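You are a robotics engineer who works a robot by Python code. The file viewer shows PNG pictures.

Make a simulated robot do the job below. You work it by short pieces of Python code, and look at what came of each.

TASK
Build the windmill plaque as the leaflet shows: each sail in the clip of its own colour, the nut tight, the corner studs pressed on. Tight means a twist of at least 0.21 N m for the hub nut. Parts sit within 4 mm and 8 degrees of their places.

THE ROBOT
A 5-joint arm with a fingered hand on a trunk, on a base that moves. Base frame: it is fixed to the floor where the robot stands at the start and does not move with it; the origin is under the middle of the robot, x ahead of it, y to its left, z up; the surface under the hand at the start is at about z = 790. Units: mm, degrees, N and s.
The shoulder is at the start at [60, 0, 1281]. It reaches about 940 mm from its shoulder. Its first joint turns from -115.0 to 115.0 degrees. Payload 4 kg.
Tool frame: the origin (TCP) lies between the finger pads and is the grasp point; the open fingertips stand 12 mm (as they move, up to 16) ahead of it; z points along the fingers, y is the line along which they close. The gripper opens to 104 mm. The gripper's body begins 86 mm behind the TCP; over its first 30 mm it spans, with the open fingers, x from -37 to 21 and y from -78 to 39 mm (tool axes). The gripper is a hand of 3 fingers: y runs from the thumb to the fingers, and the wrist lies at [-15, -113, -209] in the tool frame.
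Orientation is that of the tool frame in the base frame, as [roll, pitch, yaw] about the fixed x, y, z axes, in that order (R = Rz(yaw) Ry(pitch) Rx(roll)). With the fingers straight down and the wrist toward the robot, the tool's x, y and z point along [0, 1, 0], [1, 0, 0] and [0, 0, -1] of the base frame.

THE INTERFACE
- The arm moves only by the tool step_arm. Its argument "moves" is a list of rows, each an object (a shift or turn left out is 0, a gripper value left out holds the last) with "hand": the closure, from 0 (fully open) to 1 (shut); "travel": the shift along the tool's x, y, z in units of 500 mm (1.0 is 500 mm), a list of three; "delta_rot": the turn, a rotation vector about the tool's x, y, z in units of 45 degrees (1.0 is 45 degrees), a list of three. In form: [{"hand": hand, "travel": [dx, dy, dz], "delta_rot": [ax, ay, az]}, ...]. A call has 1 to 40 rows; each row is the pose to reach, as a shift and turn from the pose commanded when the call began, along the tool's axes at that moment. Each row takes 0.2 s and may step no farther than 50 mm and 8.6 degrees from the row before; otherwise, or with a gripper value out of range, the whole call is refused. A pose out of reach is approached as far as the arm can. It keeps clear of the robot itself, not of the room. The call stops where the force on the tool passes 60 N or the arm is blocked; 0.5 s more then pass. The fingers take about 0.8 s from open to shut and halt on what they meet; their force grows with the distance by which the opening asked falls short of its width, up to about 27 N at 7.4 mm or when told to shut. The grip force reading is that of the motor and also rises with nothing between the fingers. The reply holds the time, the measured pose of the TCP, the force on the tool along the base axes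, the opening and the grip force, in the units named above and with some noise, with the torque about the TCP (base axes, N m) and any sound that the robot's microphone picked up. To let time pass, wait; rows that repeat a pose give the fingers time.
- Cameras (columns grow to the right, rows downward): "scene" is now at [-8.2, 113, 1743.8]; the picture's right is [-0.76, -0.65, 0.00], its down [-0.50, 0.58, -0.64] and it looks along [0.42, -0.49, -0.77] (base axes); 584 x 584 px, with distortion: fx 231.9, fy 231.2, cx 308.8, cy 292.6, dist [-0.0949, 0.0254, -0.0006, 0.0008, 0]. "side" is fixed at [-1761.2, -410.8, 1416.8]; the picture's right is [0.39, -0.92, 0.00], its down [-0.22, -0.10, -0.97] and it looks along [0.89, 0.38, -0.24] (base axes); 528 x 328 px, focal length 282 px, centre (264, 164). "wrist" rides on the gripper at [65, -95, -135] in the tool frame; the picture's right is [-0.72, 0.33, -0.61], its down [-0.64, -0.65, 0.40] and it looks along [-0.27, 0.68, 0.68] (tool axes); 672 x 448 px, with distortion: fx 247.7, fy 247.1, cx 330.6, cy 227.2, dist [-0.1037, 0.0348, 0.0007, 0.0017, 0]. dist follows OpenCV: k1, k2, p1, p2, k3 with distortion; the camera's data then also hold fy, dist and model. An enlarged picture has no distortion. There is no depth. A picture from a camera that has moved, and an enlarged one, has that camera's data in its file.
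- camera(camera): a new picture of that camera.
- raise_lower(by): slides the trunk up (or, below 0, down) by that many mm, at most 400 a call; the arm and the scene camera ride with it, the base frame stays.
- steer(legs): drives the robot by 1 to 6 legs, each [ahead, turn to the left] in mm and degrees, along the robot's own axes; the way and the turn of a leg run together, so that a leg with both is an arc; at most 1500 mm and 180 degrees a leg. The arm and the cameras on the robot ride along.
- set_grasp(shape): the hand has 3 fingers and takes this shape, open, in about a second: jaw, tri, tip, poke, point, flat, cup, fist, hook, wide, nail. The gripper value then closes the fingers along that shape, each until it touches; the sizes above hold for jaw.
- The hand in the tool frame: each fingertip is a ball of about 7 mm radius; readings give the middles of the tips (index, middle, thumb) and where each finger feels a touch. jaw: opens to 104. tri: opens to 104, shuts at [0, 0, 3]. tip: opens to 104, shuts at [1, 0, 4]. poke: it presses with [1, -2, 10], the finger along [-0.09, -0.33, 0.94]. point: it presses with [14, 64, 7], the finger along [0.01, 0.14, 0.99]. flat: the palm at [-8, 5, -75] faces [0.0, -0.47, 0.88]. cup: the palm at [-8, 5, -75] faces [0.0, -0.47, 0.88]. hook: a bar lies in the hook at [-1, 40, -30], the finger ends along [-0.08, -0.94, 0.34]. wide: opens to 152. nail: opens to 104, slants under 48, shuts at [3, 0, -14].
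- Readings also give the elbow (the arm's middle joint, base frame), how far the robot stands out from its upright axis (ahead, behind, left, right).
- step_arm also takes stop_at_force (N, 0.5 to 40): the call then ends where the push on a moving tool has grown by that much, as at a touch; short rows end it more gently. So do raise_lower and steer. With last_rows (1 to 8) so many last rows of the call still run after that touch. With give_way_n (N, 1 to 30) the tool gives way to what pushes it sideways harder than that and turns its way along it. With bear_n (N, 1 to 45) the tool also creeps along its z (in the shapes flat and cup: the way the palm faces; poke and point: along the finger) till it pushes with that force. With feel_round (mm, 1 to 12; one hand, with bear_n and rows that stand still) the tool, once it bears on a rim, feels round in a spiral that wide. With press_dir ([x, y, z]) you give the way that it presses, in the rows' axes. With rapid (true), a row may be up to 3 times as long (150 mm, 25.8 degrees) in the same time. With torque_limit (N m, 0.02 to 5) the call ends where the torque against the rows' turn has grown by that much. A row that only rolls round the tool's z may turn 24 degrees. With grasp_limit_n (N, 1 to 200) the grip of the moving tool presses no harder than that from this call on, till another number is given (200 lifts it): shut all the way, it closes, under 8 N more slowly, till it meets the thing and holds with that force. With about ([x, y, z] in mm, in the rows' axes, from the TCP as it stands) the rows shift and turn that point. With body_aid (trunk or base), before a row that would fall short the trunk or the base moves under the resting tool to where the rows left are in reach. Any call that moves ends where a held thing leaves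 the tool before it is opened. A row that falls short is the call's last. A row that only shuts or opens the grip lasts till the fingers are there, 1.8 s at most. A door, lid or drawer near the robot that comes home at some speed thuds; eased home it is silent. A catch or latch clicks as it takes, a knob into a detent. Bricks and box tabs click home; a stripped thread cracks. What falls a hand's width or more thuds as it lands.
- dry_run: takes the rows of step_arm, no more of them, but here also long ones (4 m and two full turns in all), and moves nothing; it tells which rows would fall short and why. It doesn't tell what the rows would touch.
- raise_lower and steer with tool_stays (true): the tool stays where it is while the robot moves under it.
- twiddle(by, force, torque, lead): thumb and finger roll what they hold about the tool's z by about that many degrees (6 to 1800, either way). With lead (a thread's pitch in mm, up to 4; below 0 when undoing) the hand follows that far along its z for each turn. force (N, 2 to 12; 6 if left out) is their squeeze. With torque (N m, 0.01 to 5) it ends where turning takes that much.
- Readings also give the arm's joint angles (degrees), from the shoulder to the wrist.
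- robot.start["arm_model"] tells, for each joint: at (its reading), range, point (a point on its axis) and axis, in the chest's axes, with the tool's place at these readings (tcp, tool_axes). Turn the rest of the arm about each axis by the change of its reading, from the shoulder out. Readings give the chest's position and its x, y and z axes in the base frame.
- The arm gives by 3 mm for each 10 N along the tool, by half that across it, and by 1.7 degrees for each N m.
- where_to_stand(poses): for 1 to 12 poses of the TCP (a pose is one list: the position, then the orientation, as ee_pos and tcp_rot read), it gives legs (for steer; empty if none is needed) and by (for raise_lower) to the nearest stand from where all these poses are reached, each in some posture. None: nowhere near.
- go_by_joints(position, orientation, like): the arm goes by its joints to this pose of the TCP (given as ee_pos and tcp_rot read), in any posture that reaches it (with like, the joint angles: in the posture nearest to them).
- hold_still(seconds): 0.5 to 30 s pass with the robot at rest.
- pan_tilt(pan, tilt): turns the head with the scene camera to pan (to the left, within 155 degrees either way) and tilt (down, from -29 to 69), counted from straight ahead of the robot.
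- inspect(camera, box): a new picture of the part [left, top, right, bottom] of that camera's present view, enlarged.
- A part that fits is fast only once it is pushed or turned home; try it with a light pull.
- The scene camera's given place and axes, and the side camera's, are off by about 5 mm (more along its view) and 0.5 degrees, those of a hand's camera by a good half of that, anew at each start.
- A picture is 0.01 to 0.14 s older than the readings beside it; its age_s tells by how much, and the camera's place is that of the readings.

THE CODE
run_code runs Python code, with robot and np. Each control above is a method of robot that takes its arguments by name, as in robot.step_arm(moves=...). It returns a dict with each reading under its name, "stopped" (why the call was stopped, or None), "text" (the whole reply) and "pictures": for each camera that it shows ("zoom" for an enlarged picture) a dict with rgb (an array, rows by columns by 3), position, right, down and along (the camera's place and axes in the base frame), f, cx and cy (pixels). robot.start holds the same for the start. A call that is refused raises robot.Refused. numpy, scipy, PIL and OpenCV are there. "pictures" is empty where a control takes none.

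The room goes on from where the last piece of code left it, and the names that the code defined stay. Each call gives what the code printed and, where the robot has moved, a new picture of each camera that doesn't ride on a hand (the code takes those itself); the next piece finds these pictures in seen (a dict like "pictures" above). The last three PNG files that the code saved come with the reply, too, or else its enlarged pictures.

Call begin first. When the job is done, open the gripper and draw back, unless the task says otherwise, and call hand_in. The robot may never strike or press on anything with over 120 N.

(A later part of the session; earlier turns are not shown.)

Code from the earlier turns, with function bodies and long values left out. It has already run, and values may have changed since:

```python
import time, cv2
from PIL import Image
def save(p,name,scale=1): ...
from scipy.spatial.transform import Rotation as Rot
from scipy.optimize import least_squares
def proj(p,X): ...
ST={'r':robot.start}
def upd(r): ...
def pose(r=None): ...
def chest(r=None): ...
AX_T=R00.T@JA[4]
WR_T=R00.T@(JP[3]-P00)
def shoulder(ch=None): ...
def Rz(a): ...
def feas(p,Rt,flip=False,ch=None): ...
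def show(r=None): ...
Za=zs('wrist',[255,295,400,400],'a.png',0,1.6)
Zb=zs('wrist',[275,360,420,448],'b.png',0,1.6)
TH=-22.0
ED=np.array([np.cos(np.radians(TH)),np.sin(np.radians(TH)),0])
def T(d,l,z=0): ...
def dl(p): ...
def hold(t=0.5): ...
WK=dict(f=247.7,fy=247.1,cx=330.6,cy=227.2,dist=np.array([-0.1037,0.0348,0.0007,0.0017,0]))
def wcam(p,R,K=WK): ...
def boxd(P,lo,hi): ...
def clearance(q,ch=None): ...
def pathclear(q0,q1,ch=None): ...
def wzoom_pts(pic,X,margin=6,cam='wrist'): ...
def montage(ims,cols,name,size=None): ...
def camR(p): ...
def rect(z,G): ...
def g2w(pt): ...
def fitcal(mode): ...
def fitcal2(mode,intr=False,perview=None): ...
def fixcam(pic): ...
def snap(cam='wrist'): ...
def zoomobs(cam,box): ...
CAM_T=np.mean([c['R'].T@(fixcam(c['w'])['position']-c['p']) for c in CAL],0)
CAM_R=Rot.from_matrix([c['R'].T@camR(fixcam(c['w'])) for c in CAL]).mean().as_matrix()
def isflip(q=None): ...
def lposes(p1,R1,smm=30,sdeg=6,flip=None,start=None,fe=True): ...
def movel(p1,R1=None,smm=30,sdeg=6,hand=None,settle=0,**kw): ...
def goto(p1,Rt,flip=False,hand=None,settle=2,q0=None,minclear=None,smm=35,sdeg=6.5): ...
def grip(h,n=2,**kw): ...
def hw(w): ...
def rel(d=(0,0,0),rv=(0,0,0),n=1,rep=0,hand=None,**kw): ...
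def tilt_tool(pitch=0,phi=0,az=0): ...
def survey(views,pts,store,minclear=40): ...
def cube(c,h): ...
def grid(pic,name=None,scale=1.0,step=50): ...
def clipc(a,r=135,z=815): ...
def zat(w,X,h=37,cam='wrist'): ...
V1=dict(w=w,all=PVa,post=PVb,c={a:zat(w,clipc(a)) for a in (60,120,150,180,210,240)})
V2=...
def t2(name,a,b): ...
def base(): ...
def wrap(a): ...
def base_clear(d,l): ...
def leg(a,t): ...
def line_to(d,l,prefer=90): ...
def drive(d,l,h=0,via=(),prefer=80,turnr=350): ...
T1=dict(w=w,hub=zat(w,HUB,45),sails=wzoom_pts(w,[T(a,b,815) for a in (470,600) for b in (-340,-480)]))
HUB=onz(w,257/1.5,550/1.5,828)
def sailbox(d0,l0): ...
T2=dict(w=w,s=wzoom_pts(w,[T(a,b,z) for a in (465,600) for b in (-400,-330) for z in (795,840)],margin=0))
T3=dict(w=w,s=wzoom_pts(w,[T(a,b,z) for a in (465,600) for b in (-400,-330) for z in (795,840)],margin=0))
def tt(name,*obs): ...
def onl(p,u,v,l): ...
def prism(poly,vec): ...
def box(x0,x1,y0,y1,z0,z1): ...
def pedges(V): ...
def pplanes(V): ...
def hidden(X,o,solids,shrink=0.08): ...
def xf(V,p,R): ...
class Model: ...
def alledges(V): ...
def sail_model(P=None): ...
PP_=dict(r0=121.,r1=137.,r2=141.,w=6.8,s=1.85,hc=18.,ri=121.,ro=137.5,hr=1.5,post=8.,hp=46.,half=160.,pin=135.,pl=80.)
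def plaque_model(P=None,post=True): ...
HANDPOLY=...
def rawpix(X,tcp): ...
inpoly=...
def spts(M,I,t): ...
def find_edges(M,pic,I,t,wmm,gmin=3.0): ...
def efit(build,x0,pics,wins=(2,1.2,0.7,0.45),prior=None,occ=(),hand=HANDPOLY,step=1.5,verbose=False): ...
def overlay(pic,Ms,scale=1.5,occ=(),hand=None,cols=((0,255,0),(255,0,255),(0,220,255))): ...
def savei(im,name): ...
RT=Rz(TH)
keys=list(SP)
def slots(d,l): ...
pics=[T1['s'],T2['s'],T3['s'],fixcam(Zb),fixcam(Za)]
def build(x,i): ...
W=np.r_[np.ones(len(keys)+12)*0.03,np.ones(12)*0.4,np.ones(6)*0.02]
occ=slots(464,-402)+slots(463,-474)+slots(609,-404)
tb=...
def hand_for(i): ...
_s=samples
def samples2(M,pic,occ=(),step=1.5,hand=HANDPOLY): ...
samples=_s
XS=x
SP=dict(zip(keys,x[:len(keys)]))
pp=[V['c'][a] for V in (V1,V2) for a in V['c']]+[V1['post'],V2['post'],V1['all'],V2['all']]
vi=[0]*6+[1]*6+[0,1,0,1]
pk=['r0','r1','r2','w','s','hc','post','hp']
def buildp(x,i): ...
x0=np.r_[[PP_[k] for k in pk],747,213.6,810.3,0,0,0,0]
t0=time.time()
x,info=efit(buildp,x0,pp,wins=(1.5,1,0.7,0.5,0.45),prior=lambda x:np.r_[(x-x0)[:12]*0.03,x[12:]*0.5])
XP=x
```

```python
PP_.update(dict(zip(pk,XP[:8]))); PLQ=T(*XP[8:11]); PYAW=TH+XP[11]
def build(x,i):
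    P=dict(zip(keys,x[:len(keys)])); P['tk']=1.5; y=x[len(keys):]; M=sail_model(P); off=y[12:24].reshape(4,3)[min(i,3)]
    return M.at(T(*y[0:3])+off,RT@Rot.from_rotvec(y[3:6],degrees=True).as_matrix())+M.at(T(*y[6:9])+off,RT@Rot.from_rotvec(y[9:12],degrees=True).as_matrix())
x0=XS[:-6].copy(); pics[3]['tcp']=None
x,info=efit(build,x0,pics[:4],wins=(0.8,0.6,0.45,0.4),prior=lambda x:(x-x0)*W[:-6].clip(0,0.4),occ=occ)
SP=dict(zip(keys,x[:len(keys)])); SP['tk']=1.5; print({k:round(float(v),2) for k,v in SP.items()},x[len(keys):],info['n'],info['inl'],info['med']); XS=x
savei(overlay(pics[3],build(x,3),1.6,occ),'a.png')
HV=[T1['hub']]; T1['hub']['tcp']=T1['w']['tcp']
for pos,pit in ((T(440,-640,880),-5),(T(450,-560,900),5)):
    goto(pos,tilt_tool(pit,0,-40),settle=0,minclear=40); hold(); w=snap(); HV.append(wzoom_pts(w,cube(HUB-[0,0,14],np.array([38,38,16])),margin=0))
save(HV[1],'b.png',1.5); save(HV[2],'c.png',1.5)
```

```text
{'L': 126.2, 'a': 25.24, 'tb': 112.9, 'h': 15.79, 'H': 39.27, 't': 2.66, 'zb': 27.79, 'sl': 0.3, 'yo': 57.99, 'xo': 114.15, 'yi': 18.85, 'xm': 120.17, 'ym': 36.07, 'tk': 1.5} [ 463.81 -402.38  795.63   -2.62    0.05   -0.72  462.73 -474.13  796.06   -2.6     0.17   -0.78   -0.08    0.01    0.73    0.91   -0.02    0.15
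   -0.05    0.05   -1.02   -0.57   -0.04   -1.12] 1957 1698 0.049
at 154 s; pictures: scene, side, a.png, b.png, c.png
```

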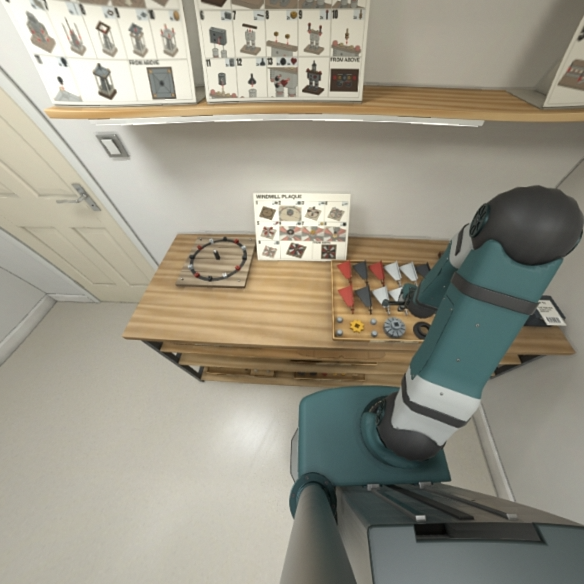

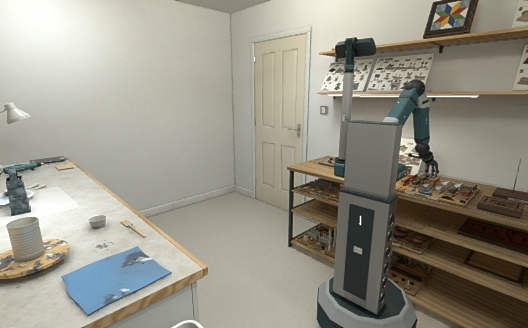

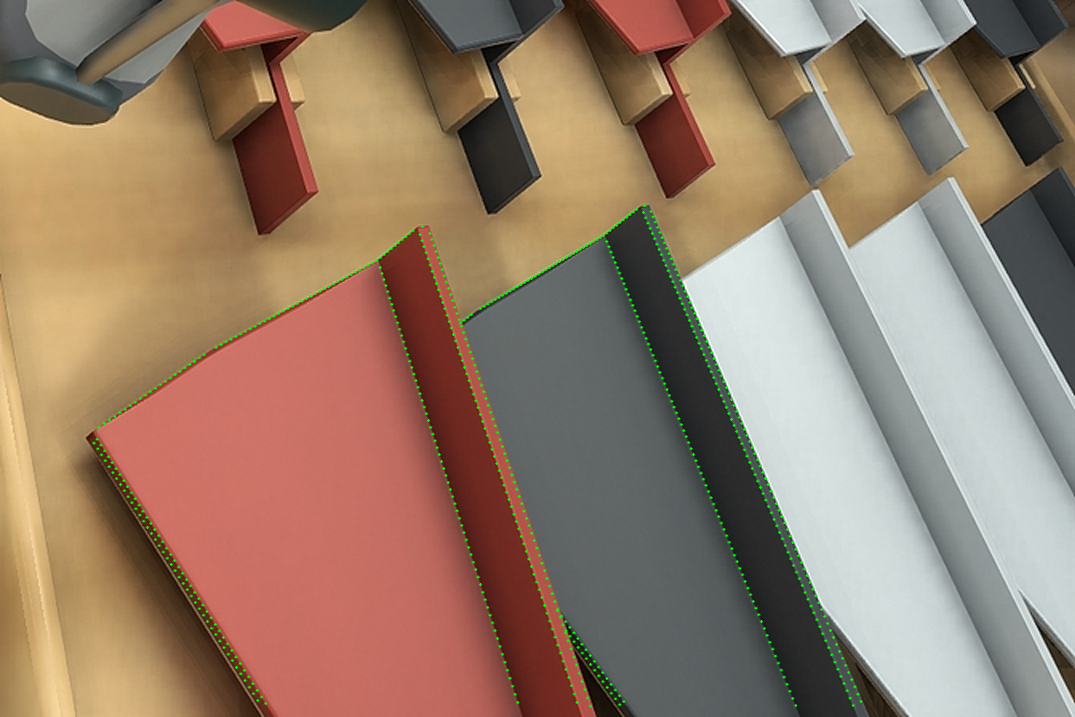

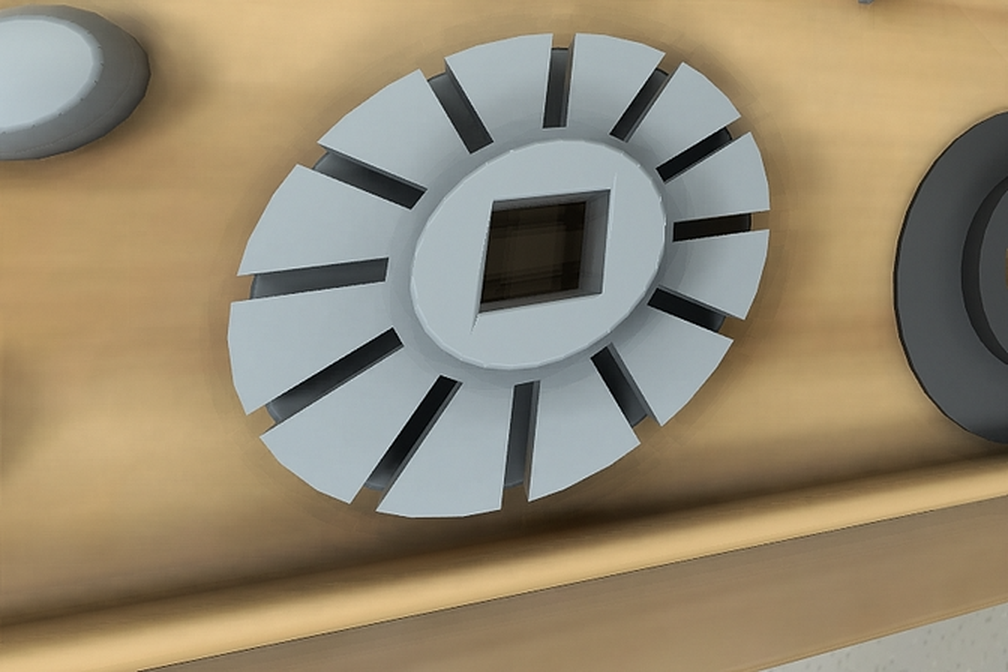

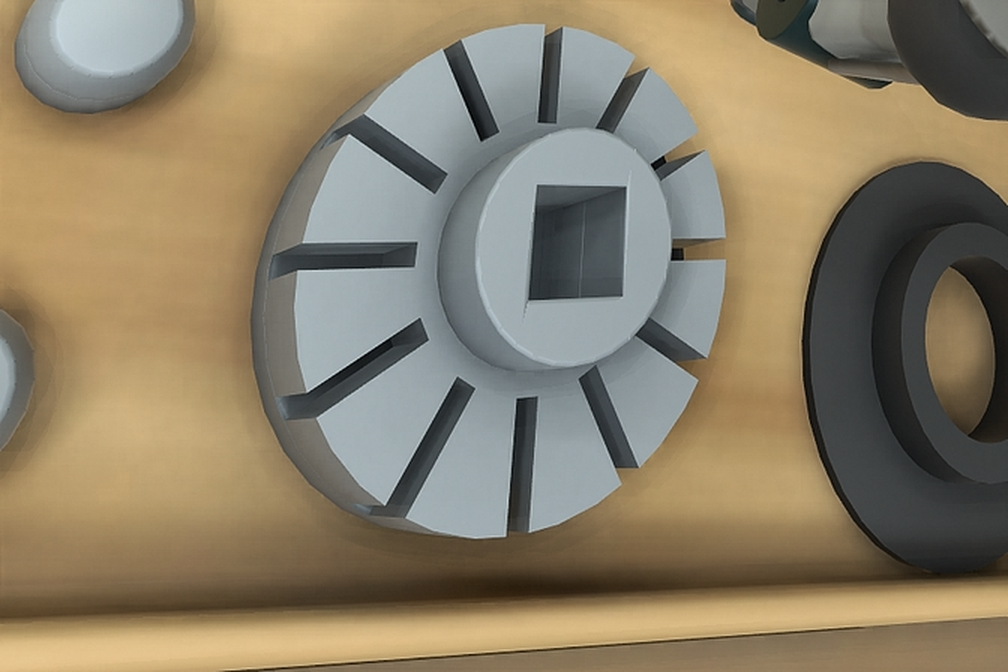

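```python
SP['tk']=2.2
k=1.5
h1=tt('hole',(HV[1],493,201),(HV[2],538,184)); h2=tt('hole',(HV[1],610,189),(HV[2],627,186)); h3=tt('hole',(HV[1],602,293),(HV[2],622,296)); h4=tt('hole',(HV[1],479,313),(HV[2],528,300))
s1=tt('slot in',(HV[1],388,257),(HV[2],417,242)); s2=tt('slot in',(HV[1],386,281),(HV[2],415,267)); s3=tt('slot out',(HV[1],237,276),(HV[2],303,243))
hc=(h1+h2+h3+h4)/4; print(dl(hc))
def circ(r,z,n=24,a0=0): a=np.radians(a0+np.arange(n)*360/n); return np.c_[r*np.cos(a),r*np.sin(a),np.full(n,z)]
def ringsegs(r,z,n=24): C=circ(r,z,n); return [(C[i],C[(i+1)%n]) for i in range(n)]
HP=dict(R=40.,ri=22.,s=1.8,ht=20.,rb=18.,hb=32.,q=8.4)
def hub_model(P=None):
    P=P or HP; g=type('g',(),P); segs=[]; xo=np.sqrt(g.R**2-g.s**2)
    for a in range(0,360,30):
        o=[(xo,g.s),(g.ri,g.s),(g.ri,-g.s),(xo,-g.s)]
        segs+=list(np.array([((*o[i],g.ht),(*o[i+1],g.ht)) for i in range(3)])@Rz(a).T)
    o=[(g.q,g.q),(-g.q,g.q),(-g.q,-g.q),(g.q,-g.q)]
    segs+=[((*o[i],g.hb),(*o[(i+1)%4],g.hb)) for i in range(4)]
    return Model([prism(circ(g.R,0),[0,0,g.ht]),prism(circ(g.rb,g.ht),[0,0,g.hb-g.ht])],segs)
hk=['R','ri','s','ht','hb','q']
def buildh(x,i): return hub_model({**HP,**dict(zip(hk,x[:6]))}).at(T(x[6],x[7],795.6)+x[9:].reshape(3,3)[i],Rz(TH+x[8]))
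c=dl(hc); x0=np.r_[np.linalg.norm((s3-hc)[:2]),np.linalg.norm(((s1+s2)/2-hc)[:2]),1.8,s1[2]-795.6,hc[2]-795.6,8.4,c[0],c[1],-0.7,np.zeros(9)]
x,info=efit(buildh,x0,HV,wins=(1.5,1,0.7,0.5,0.4),prior=lambda x:np.r_[(x-x0)[:9]*0.02,x[9:]*0.3])
print(x,info['n'],info['inl'],info['med']); HP.update(zip(hk,x[:6])); XH=x
montage([overlay(HV[i],buildh(x,i),1) for i in range(3)],2,'a.png')
```

```text
hole [ 409.7  -545.59  836.5 ] [0.17, 0.17]
hole [ 411.56 -562.32  836.18] [0.13, 0.13]
hole [ 394.78 -564.29  835.51] [0.18, 0.18]
hole [ 392.93 -547.42  835.97] [0.2, 0.2]
slot in [ 401.7  -533.21  820.3 ] [0.14, 0.14]
slot in [ 398.04 -533.84  820.21] [0.18, 0.18]
slot out [ 399.74 -515.37  820.68] [0.18, 0.18]
[ 402.24 -554.9   836.04]
[  39.67   21.54   -1.86   24.68   40.55    8.47  402.4  -554.94    6.2     0.05   -0.04    1.24   -0.19    0.17    0.04    0.11   -0.12   -0.82] 919 913 0.025
at 154 s; pictures: a.png
```

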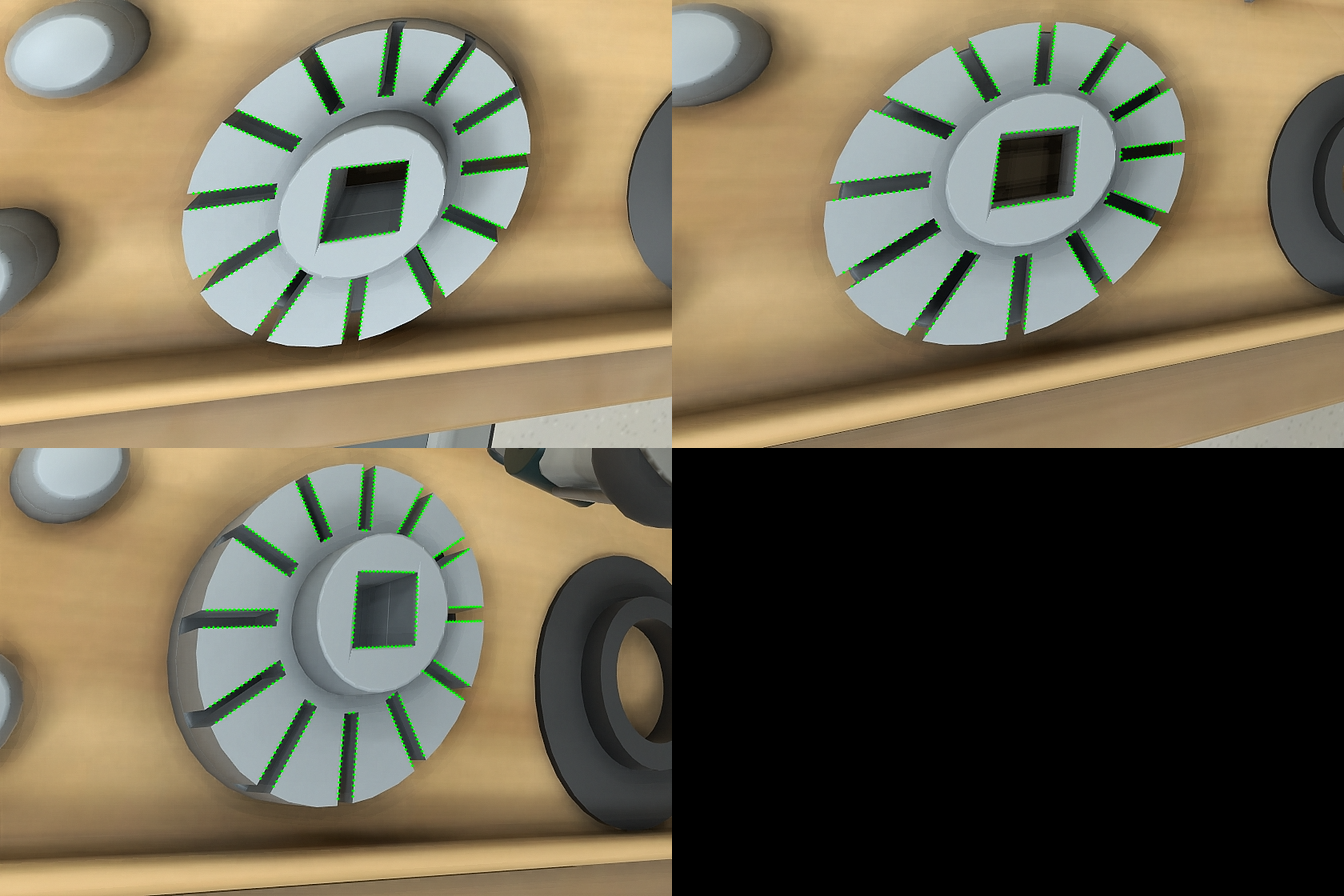

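```python
HP['s']=abs(HP['s']); HUBP=T(XH[6],XH[7],795.6); HUBY=TH+XH[8]
def stow(hand=None):
    s=shoulder(); cR=chest()[1]; az=np.degrees(np.arctan2(cR[1,0],cR[0,0])); p,R=pose()
    if p[2]<900: movel([p[0],p[1],915],hand=hand)
    t=s+Rz(az)@[440,0,0]; t[2]=950
    return goto(t,tilt_tool(0,0,az),settle=0,minclear=20,hand=hand)
stow(); drive(-40,-590,0)
upd(robot.set_grasp(shape='tri')); grip(hw(56))
goto(HUBP+[0,0,75],tilt_tool(0,0,-20),settle=0,minclear=30); hold(); show()
w=snap(); z=wzoom_pts(w,cube(HUBP+[0,0,25],np.array([40,40,18])),margin=0)
def fit_obj(M,p,R,pics,dof='xyzw',wins=(2.5,1.5,1,0.6,0.4),sig=(3,3,3,3,3,3),**kw):
    "fit shift xyz and turns u,v,w (about base x,y,z, at p)"
    idx=['xyzuvw'.index(c) for c in dof]; sig=np.array(sig,float)[idx]
    def un(x):
        e=np.zeros(6); e[idx]=x; return p+e[:3],Rot.from_rotvec(e[3:],degrees=True).as_matrix()@R
    b=lambda x,i:M.at(*un(x)); b.key=lambda i:0
    x,info=efit(b,np.zeros(len(idx)),pics,wins,prior=lambda x:x/sig*0.2,**kw)
    return un(x)+(info,)
def yaw(R): return np.degrees(np.arctan2(R[1,0],R[0,0]))
hp,hR,info=fit_obj(hub_model(),HUBP,Rz(HUBY),[z]); print(dl(hp),yaw(hR)-TH,info)
savei(overlay(z,hub_model().at(hp,hR),1.3),'a.png')
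```

```text
base [ -39.8 -589.1    0.4] [-255.7, -530.0, -21.7] [-257.6, -531.3, 1142.8] t 167.5
t 171.8 pos [165.8, -665.0, 870.4] rot [180.0, 0.0, 70.9] F [0.7, 1.1, 0.0] T [0.05, -0.02, -0.01] w 55.6 gf 0.0 q [-2.5, 27.5, 0.0, 145.3, 0.0, -29.9, 0.0] stop None
[ 401.86 -555.48  795.52] 6.186375259011777 {'n': 193, 'N': 209, 'inl': 187, 'med': 0.017, 'sd': array([0.59, 0.74, 1.5 , 0.12])}
at 172 s; pictures: scene, side, a.png
```

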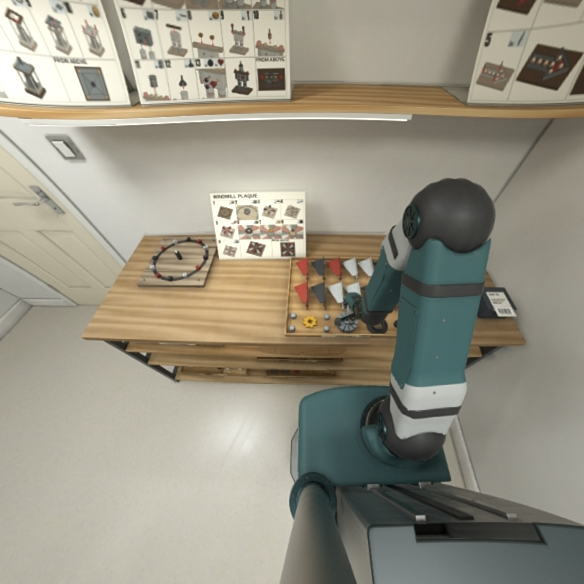

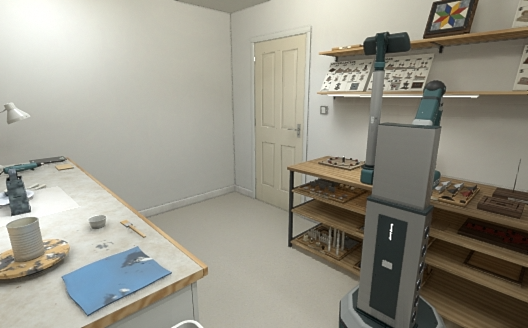

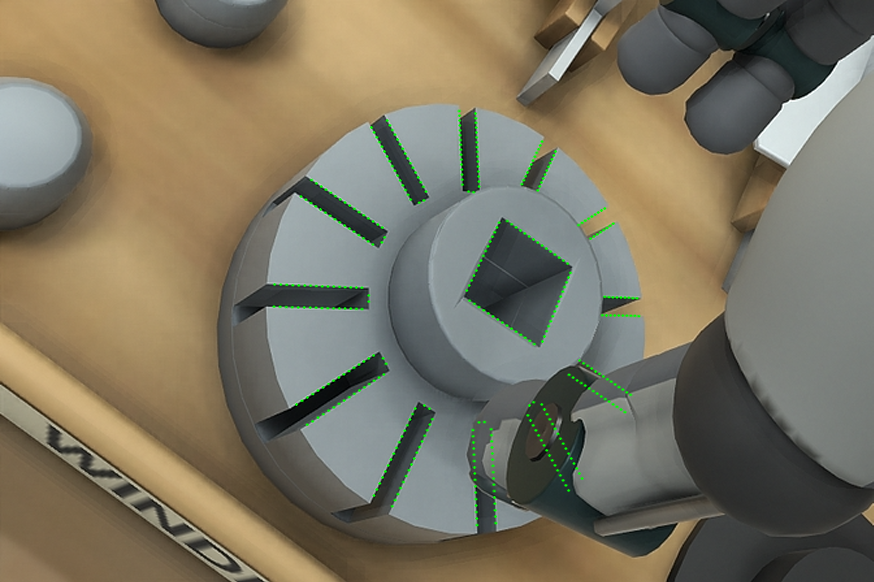

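```python
def to(p1,R1=None,smm=10,**kw): return movel(p1,R1,smm=smm,**kw)
r=to([hp[0],hp[1],833.5],tilt_tool(0,0,-20),smm=5,stop_at_force=6); show()
r=grip(1.0,n=3,grasp_limit_n=15); show(); print(r['fingertips'],r.get('touch'))
r=rel((0,0,50),n=6); r=hold(); show(); print(r['mean force'],r['fingertips'])
w=snap(); p,R=pose(); z=wzoom_pts(w,cube(p+[0,0,-13],np.array([40,40,18])),margin=0)
hp2,hR2,info=fit_obj(hub_model(),p+[0,0,-38],hR,[z],dof='xyzuvw'); print(R.T@(hp2-p),Rot.from_matrix(hR2@hR.T).as_rotvec(degrees=True),info)
savei(overlay(z,hub_model().at(hp2,hR2),1.3),'a.png')
```

```text
t 173.8 pos [163.6, -665.7, 833.7] rot [180.0, 0.1, 70.9] F [-0.1, 0.0, -0.3] T [0.02, 0.01, -0.03] w 55.6 gf 0.1 q [-2.4, 35.8, 0.0, 143.6, 0.0, -36.5, -0.1] stop None
t 175.7 pos [163.4, -665.7, 833.8] rot [180.0, 0.1, 70.9] F [0.2, 0.4, 0.3] T [-0.01, 0.02, 0.0] w 26.4 gf 15.0 q [-2.4, 35.8, 0.0, 143.6, 0.0, -36.5, -0.1] stop None
[[8.4, 21.2, 3.7], [-8.8, 19.0, 2.4], [0.9, -21.0, 3.4]] [[8.6, 16.8, 3.0], [-7.3, 14.7, 3.3], [-0.5, -18.1, 2.2]]
t 177.9 pos [164.1, -666.8, 885.4] rot [180.0, 0.1, 70.8] F [0.2, 0.1, -1.3] T [0.03, -0.02, 0.02] w 26.1 gf 15.2 q [-2.3, 24.3, 0.0, 146.1, 0.0, -27.5, -0.2] stop None
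[0.3, 0.17, -0.22] [[8.4, 21.2, 3.7], [-9.0, 18.8, 4.4], [0.9, -22.2, 3.1]]
[ 1.97 -1.11 38.3 ] [-0.43  0.32 -0.11] {'n': 134, 'N': 134, 'inl': 134, 'med': 0.009, 'sd': array([1.29, 1.17, 1.87, 0.54, 0.76, 0.55])}
at 178 s; pictures: scene, side, a.png
```

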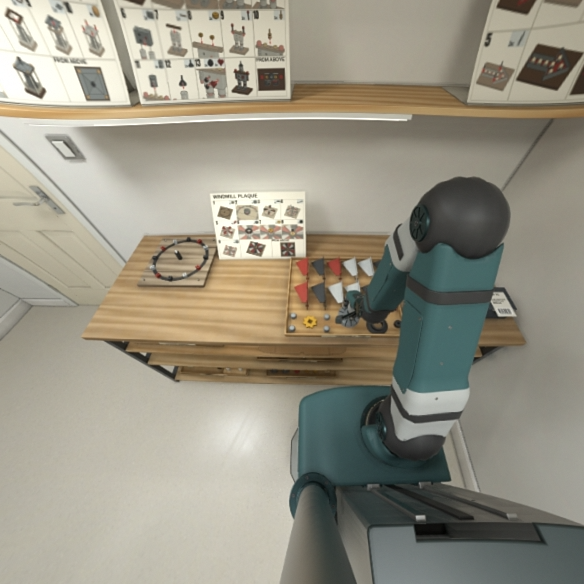

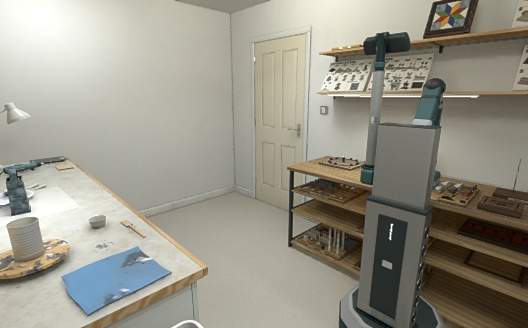

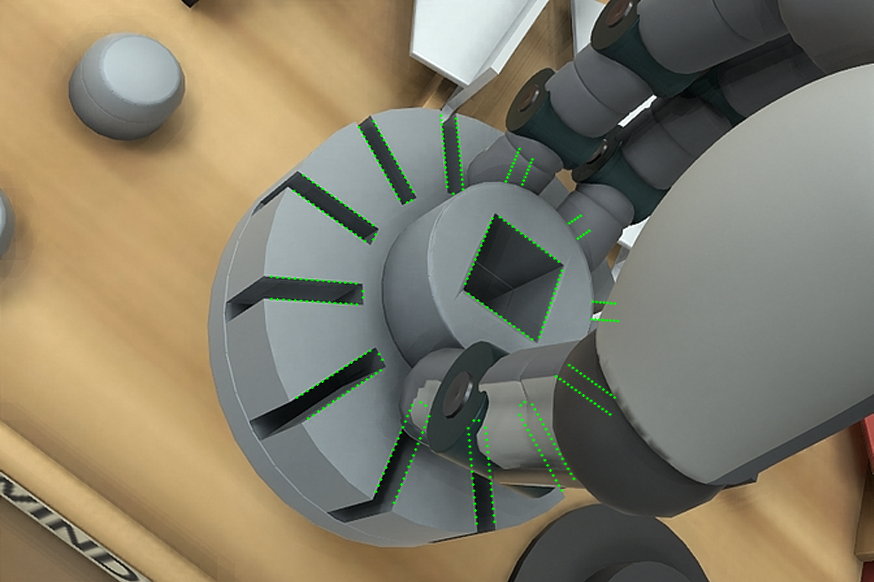

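```python
def rel_pose(pa,Ra,pb,Rb): return Ra.T@(pb-pa),Ra.T@Rb
def tool_from_cam(pic):
    R=camR(pic)@CAM_R.T; return pic['position']-R@CAM_T,R
def tool_for(obj_p,obj_R,G): R=obj_R@G[1].T; return obj_p-R@G[0],R
GH=rel_pose(*tool_from_cam(z),hp2,hR2)
def azim(R): a=R@AX_T; return np.degrees(np.arctan2(a[1],a[0]))
def stand_for(p,R,h=None,gap=24,rmin=330):
    w=p+R@WR_T; az=azim(R); u=Rz(az)[:,0]
    for rho in np.arange(rmin,900,2.):
        s=dl(w-rho*u)
        hh=h
        if h is None:
            # face the nearest bench point, but keep the arm's first joint small
            near=np.clip(s[:2],[312,-1270],[940,505]); v=near-s[:2]
            if np.linalg.norm(v)<1: continue
            n=np.degrees(np.arctan2(v[1],v[0])); hh=n+np.clip(wrap(az-TH-n),-20,20)
        d,l=s[0]-60*np.cos(np.radians(hh)),s[1]-60*np.sin(np.radians(hh))
        if boxd(np.array([[d,l,0.]]),[316+0.012*min(l,505),-1270,-1],[940,505,1])[0]>=286+gap and d<540 and l>-890: return d,l,hh,rho
def yaw_err(p,R): return wrap(azim(R)-azim(feas(p,R)))
def trim_base(p,R,tol=0.5):
    for k in range(3):
        e=yaw_err(p,R)
        if abs(e)<tol: break
        w=p+R@WR_T; s=shoulder(); rho=np.linalg.norm((w-s)[:2]); lat=-np.radians(e)*rho
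        d,l,h=base(); a=np.radians(h+TH-azim(R)); sn=np.clip(np.sin(a)+lat/60,-0.8,0.8)
        t=np.clip(np.degrees(np.arcsin(sn)-a),-18,18); print('trim',round(e,2),round(t,1)); leg(0,t)
    print('yaw err',round(yaw_err(p,R),2))
pt,Rt=tool_for(PLQ,Rz(PYAW),GH); st=stand_for(pt,Rt); print(st)
rel(ED*40+[0,0,30],n=3); stow(); drive(*st[:3]); trim_base(pt,Rt); show()
```

```text
(np.float64(7.4851566267420395), np.float64(237.38810141961258), np.float64(-3.16447412749136), np.float64(566.0))
base [  8.  226.3  -2.4] [91.7, 209.0, -24.5] [92.2, 206.8, 1143.7] t 193.8
trim -0.88 8.3
yaw err -0.19
t 195.0 pos [572.1, 71.8, 952.3] rot [-180.0, -0.4, 71.7] F [-0.5, 0.2, -0.5] T [-0.02, 0.0, -0.03] w 26.6 gf 14.9 q [1.7, 16.0, 0.0, 136.7, 0.0, -9.7, 0.6] stop None
at 195 s; pictures: scene, side
```

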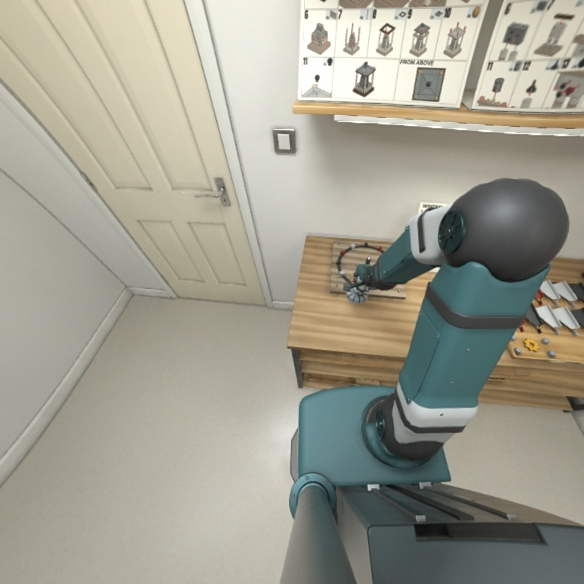

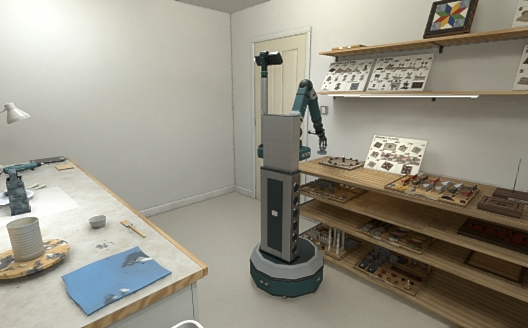

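```python
PM=plaque_model()
def clip_pts(a): return PLQ+np.array(cube([130,0,9],np.array([14,11,11])))@Rz(PYAW+a).T
def plaque_pics(w,occ=(),nmax=4,extra=()):
    pics=[wzoom_pts(w,[PLQ+Rz(PYAW+a)@[142,0,z] for a in range(0,360,15) for z in (0,18)],margin=0)]
    M=PM.at(PLQ,Rz(PYAW)); I,t=samples(M,w,occ); X=spts(M,I,t); L=(X-PLQ)@Rz(PYAW)
    k=np.round(np.degrees(np.arctan2(L[:,1],L[:,0]))/30).astype(int)%12; k=k[np.hypot(L[:,0],L[:,1])>100]
    cnt=np.bincount(k,minlength=12); vis=[a for a in range(12) if cnt[a]>0.55*cnt.max()]
    if len(vis)>nmax: vis=[vis[int(round(i))] for i in np.linspace(0,len(vis)-1,nmax)]
    for a in vis: pics.append(zat(w,PLQ+Rz(PYAW+30*a)@[130,0,9],h=42))
    return pics
def meas_hub():
    hold(); w=snap(); p,R=tool_from_cam(w); hp,hR=p+R@GH[0],R@GH[1]
    z=wzoom_pts(w,cube(hp+[0,0,25],np.array([40,40,18])),margin=0)
    hp,hR,ih=fit_obj(hub_model(),hp,hR,[z],dof='xyzuvw',wins=(1.5,0.8,0.4))
    occ=hub_model().at(hp,hR).solids; pics=plaque_pics(w,occ)
    pp,pR,ip=fit_obj(PM,PLQ,Rz(PYAW),pics+[z],dof='xyzuvw',sig=(2,2,2,.1,.1,.2),wins=(2,1.2,0.7,0.5),occ=occ)
    e=rel_pose(pp,pR,hp,hR)
    print('hub in plaque',e[0],Rot.from_matrix(e[1]).as_rotvec(degrees=True),'| plaque',dl(pp),round(yaw(pR)-TH,2),ih['inl'],ih['N'],ip['inl'],ip['N'],ip['med'])
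    savei(overlay(pics[0],[PM.at(pp,pR),hub_model().at(hp,hR)],1.5),'a.png')
    return e,pR,w
goto(pt+[0,0,90],Rt,settle=0,minclear=30); to(pt+[0,0,70],Rt); show()
e,pR,w=meas_hub()
```

```text
t 198.1 pos [774.6, -82.9, 917.7] rot [179.9, -0.5, 64.5] F [0.1, -0.3, -1.1] T [-0.01, 0.02, 0.01] w 26.6 gf 15.6 q [8.8, 48.9, 0.0, 83.5, 0.0, 10.5, 0.8] stop None
hub in plaque [ 1.6   3.34 74.52] [ 2.34 -4.65  3.5 ] | plaque [747.68 213.74 810.1 ] -0.7 44 134 1064 1544 0.113
at 199 s; pictures: scene, side, a.png
```

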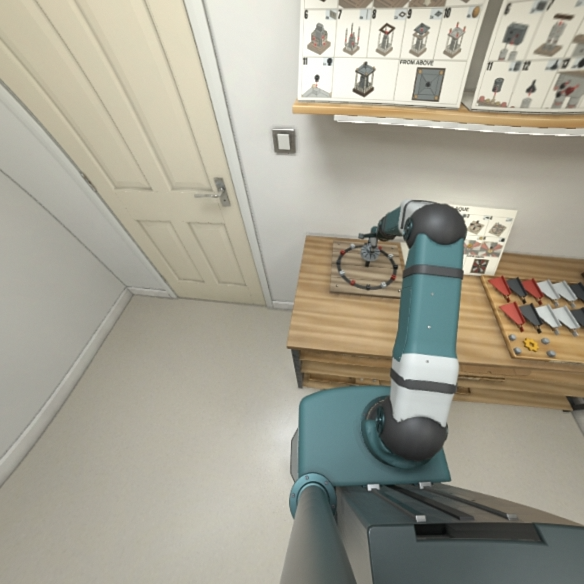

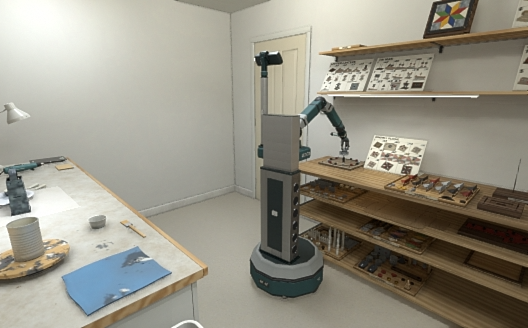

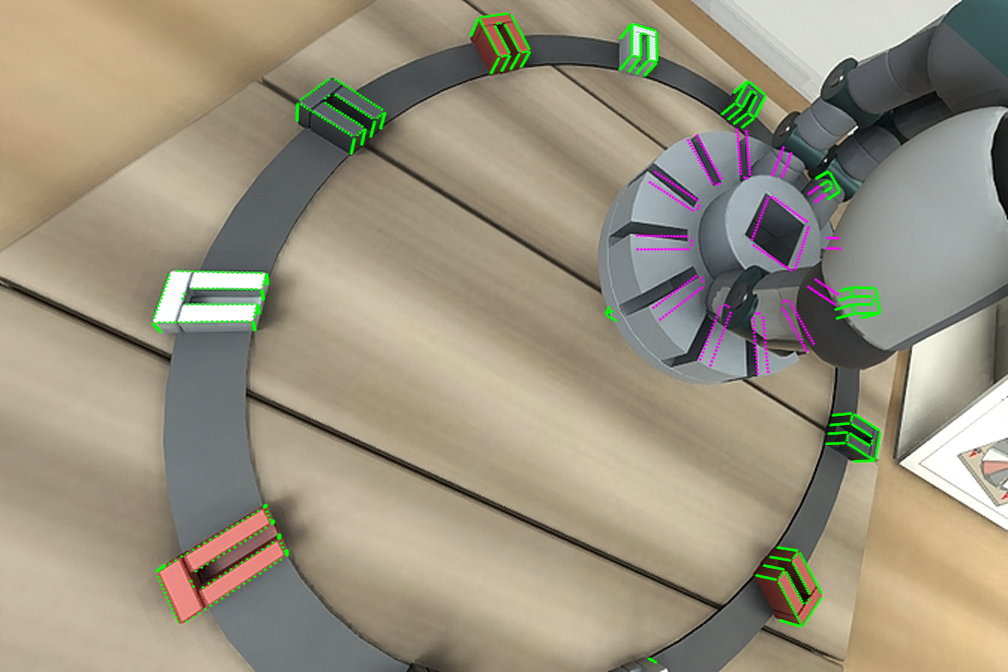

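```python
def fit_multi(M,p,R,pics,dof='xyzuvw',spread=(2,2,2,4,4,5),n=12,good=0.85,seed=0,pivot=None,**kw):
    rng=np.random.default_rng(seed); best=None; mask=np.array([c in dof for c in 'xyzuvw'])
    pivot=p if pivot is None else pivot
    for k in range(n):
        e=rng.normal(size=6)*np.array(spread)*mask*(k>0); dR=Rot.from_rotvec(e[3:],degrees=True).as_matrix()
        try: o=fit_obj(M,pivot+dR@(p-pivot)+e[:3],dR@R,pics,dof,**kw)
        except Exception as ex: continue
        if best is None or o[2]['inl']/max(1,o[2]['N'])>best[2]['inl']/max(1,best[2]['N']): best=o
        if best[2]['inl']>=good*best[2]['N']: break
    return best
p,R=tool_from_cam(w); hp,hR=p+R@GH[0],R@GH[1]
z=wzoom_pts(w,cube(hp+[0,0,25],np.array([40,40,18])),margin=0)
hp,hR,ih=fit_multi(hub_model(),hp,hR,[z],pivot=p,n=30); print(ih)
G2=rel_pose(p,R,hp,hR); print(GH[0],G2[0],Rot.from_matrix(G2[1]@GH[1].T).as_rotvec(degrees=True),ST['r']['fingertips'])
savei(overlay(z,hub_model().at(hp,hR),1.3),'a.png')
```

```text
{'n': 139, 'N': 141, 'inl': 139, 'med': 0.009, 'sd': array([1.17, 1.29, 1.89, 0.57, 0.71, 0.54])}
[ 1.4  -0.84 37.34] [ 2.52 -0.64 37.1 ] [-0.32  0.43  3.06] [[9.4, 20.0, 4.3], [-9.3, 18.5, 3.0], [2.8, -21.8, 2.9]]
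at 199 s; pictures: a.png
```

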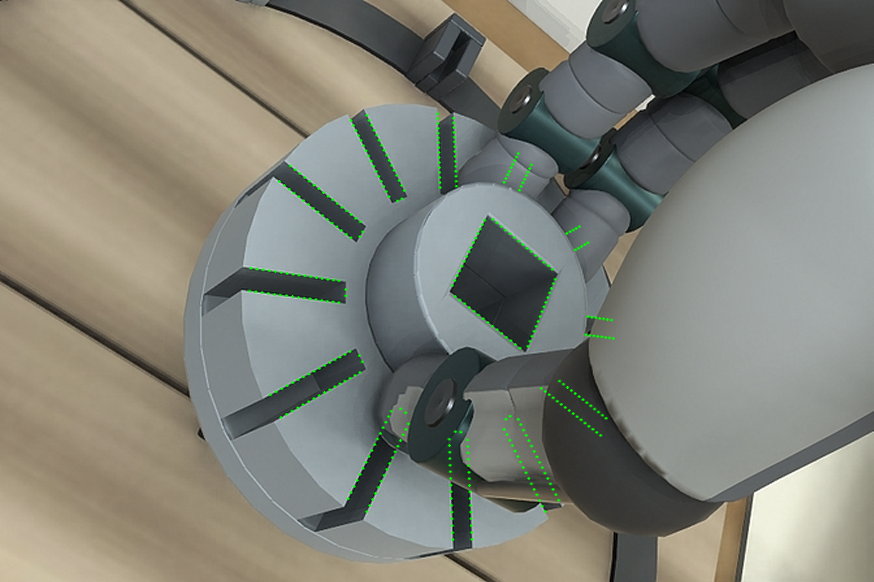

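```python
GH=G2; pt,Rt=tool_for(PLQ,Rz(PYAW),GH)
rel((0,0,30),n=2); stow(); trim_base(pt,Rt); print(base())
def meas_hub():
    global GH
    hold(); w=snap(); p,R=tool_from_cam(w); hp,hR=p+R@GH[0],R@GH[1]
    z=wzoom_pts(w,cube(hp+[0,0,25],np.array([40,40,18])),margin=0)
    hp,hR,ih=fit_multi(hub_model(),hp,hR,[z],pivot=p,spread=(1,1,1,1,1,2.5),n=25,wins=(1.5,0.8,0.4)); GH=rel_pose(p,R,hp,hR)
    occ=hub_model().at(hp,hR).solids; pics=plaque_pics(w,occ)
    pp,pR,ip=fit_obj(PM,PLQ,Rz(PYAW),pics+[z],dof='xyzuvw',sig=(2,2,2,.1,.1,.2),wins=(2,1.2,0.7,0.5),occ=occ)
    e=rel_pose(pp,pR,hp,hR)
    print('hub in plaque',e[0],Rot.from_matrix(e[1]).as_rotvec(degrees=True),'| plaque',dl(pp),round(yaw(pR)-TH,2),ih['inl'],ih['N'],ip['inl'],ip['N'],ip['med'],'G',GH[0])
    savei(overlay(pics[0],[PM.at(pp,pR),hub_model().at(hp,hR)],1.3),'a.png')
    return e,pR,w
goto(pt+[0,0,90],Rt,settle=0,minclear=30); to(pt+[0,0,68],Rt); show()
e,pR,w=meas_hub()
```

```text
trim 2.34 -18.0
trim 0.77 -7.6
yaw err 0.13
(np.float64(6.607268498228916), np.float64(226.03405496294647), np.float64(-19.700156816187587))
t 208.9 pos [773.6, -86.0, 916.0] rot [179.9, 0.2, 67.2] F [-0.3, 0.0, -0.4] T [0.02, 0.03, 0.01] w 25.3 gf 14.9 q [-18.7, 49.6, 0.0, 82.3, 0.0, 10.9, -0.2] stop None
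hub in plaque [ 1.19 -2.98 68.81] [-1.19  0.29  0.25] | plaque [746.91 213.4  810.68] -0.74 133 135 1060 1560 0.126 G [ 1.04 -0.89 37.06]
at 209 s; pictures: scene, side, a.png
```

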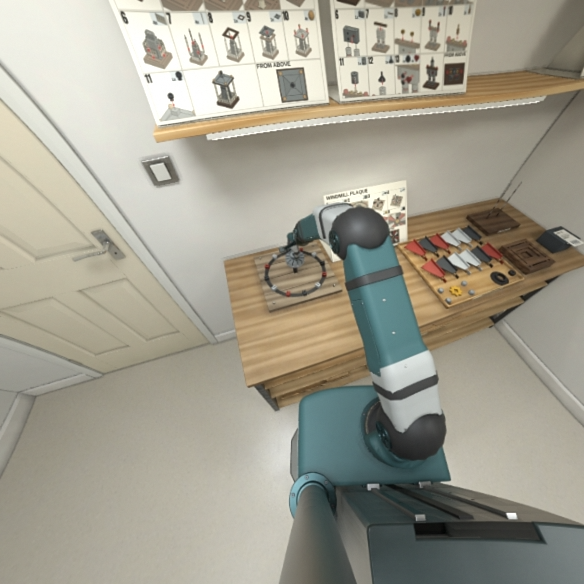

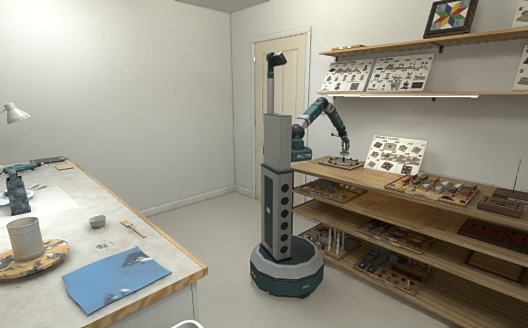

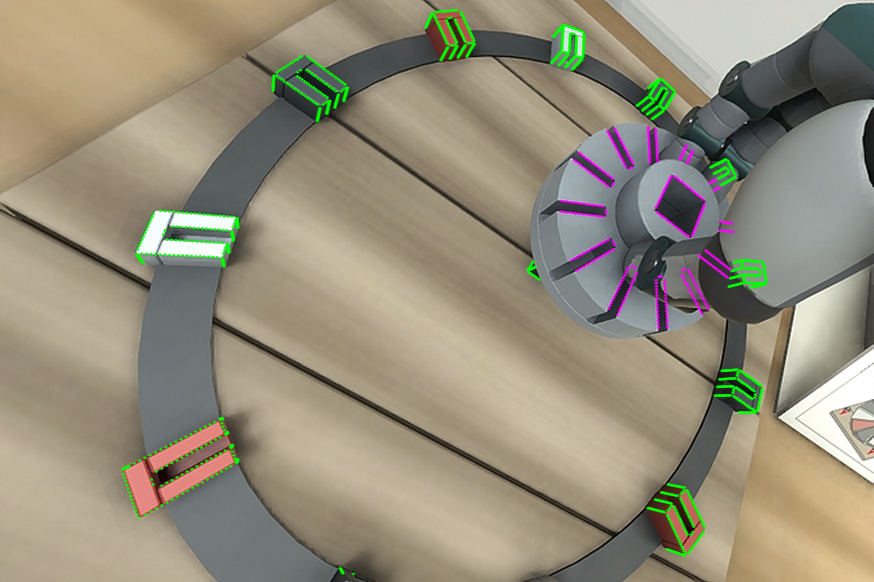

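```python
def best_feas(pobj,Robj,G,W=np.eye(3),flip=None):
    "nearest tool pose the arm can take; W weights the turn error (base axes); the point G[0] stays exact"
    flip=isflip() if flip is None else flip
    R0=Robj@G[1].T
    def mk(x):
        R=Rot.from_rotvec([x[0],x[1],0],degrees=True).as_matrix()@R0
        for _ in range(3): R=feas(pobj-R@G[0],R,flip)
        return R
    s=least_squares(lambda x:W@Rot.from_matrix(mk(x)@R0.T).as_rotvec(degrees=True),[0,0],diff_step=None,x_scale=1.)
    R=mk(s.x); return pobj-R@G[0],R,Rot.from_matrix(R@R0.T).as_rotvec(degrees=True)
def servo(G,cur,want,W=np.eye(3),n=None,**kw):
    "cur, want: object poses in the base frame (from one picture); moves the tool by the difference"
    p0,R0=tool_for(*cur,G); p1,R1,res=best_feas(*want,G,W)
    d=p1-p0; rv=Rot.from_matrix(R1@R0.T).as_rotvec(degrees=True)
    n=n or max(1,int(max(np.linalg.norm(d)/6,np.linalg.norm(rv)/3))+1)
    return rel(d,rv,n=n,**kw)
def hub_servo(e,pR,zt,**kw):
    return servo(GH,(PLQ+pR@e[0],pR@e[1]),(PLQ+[0,0,zt],pR),**kw)
hub_servo(e,pR,66); e,pR,w=meas_hub()
if np.linalg.norm(e[0][:2])<2.5:
    r=hub_servo(e,pR,50,stop_at_force=4); show(); e,pR,w=meas_hub()
```

```text
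hub in plaque [-0.08 -0.3  65.76] [-0.41  0.12  0.29] | plaque [746.88 213.76 809.65] -0.66 132 133 1066 1545 0.11 G [ 0.94 -0.85 37.15]
t 211.6 pos [773.3, -82.9, 897.0] rot [179.5, -0.8, 66.2] F [0.6, -0.5, -1.1] T [-0.03, 0.0, -0.02] w 25.6 gf 14.6 q [-18.8, 51.4, 0.0, 82.7, 0.0, 8.5, 1.3] stop None
hub in plaque [ 0.08 -0.89 49.87] [0.06 0.04 1.54] | plaque [746.59 212.59 809.17] -0.66 135 135 1032 1489 0.119 G [ 0.44 -1.09 36.99]
at 212 s; pictures: scene, side, a.png
```

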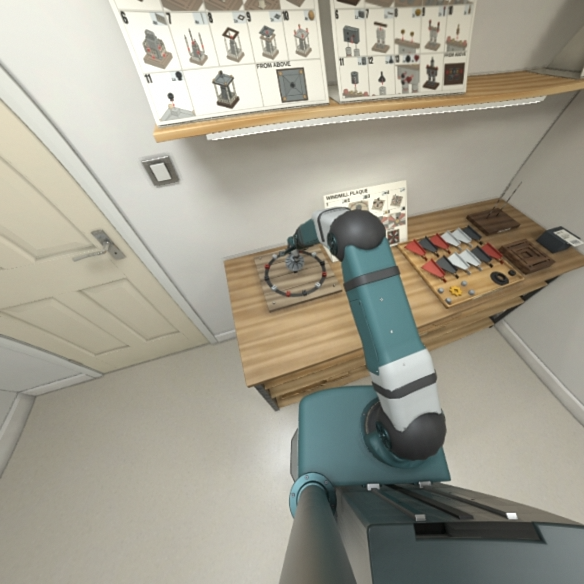

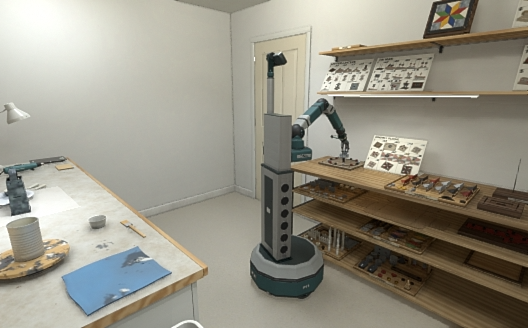

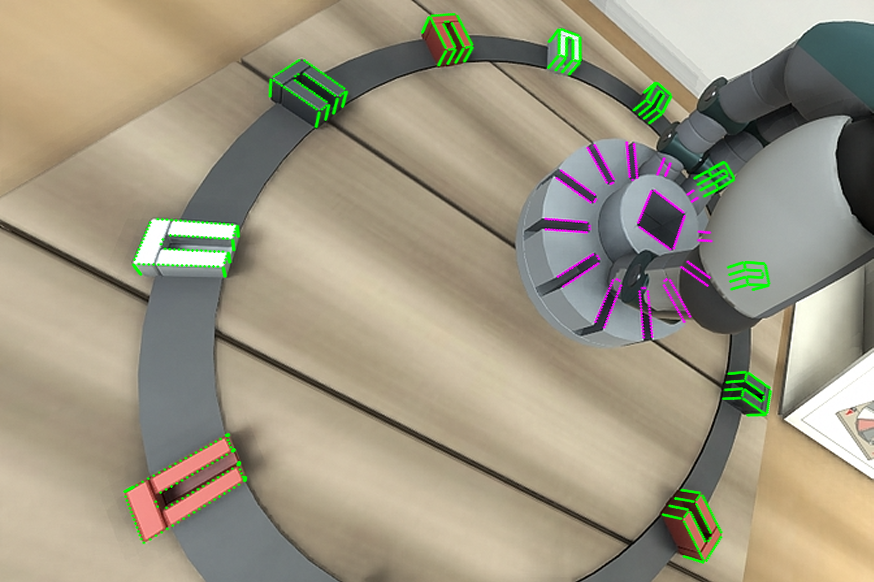

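```python
hub_servo(e,pR,47.5); e,pR,w=meas_hub()
r=hub_servo(e,pR,36,n=8,stop_at_force=4); show(); e,pR,w=meas_hub(); print(ST['r']['mean force'])
```

```text
hub in plaque [-0.61  0.13 47.32] [ 0.67 -0.13  0.68] | plaque [747.55 212.76 809.41] -0.64 135 135 1019 1467 0.12 G [ 0.42 -1.08 37.01]
t 215.0 pos [772.4, -83.0, 883.7] rot [179.5, -1.3, 65.4] F [0.8, -0.9, -1.4] T [0.02, 0.0, 0.01] w 25.5 gf 15.5 q [-18.7, 52.8, 0.0, 82.8, 0.0, 6.9, 2.3] stop None
hub in plaque [-0.3   0.57 36.29] [1.75 0.04 0.93] | plaque [746.12 213.32 809.7 ] -0.61 135 135 982 1435 0.122 G [ 1.38 -1.29 37.15]
[-0.06, 0.01, -0.73]
at 216 s; pictures: scene, side, a.png
```

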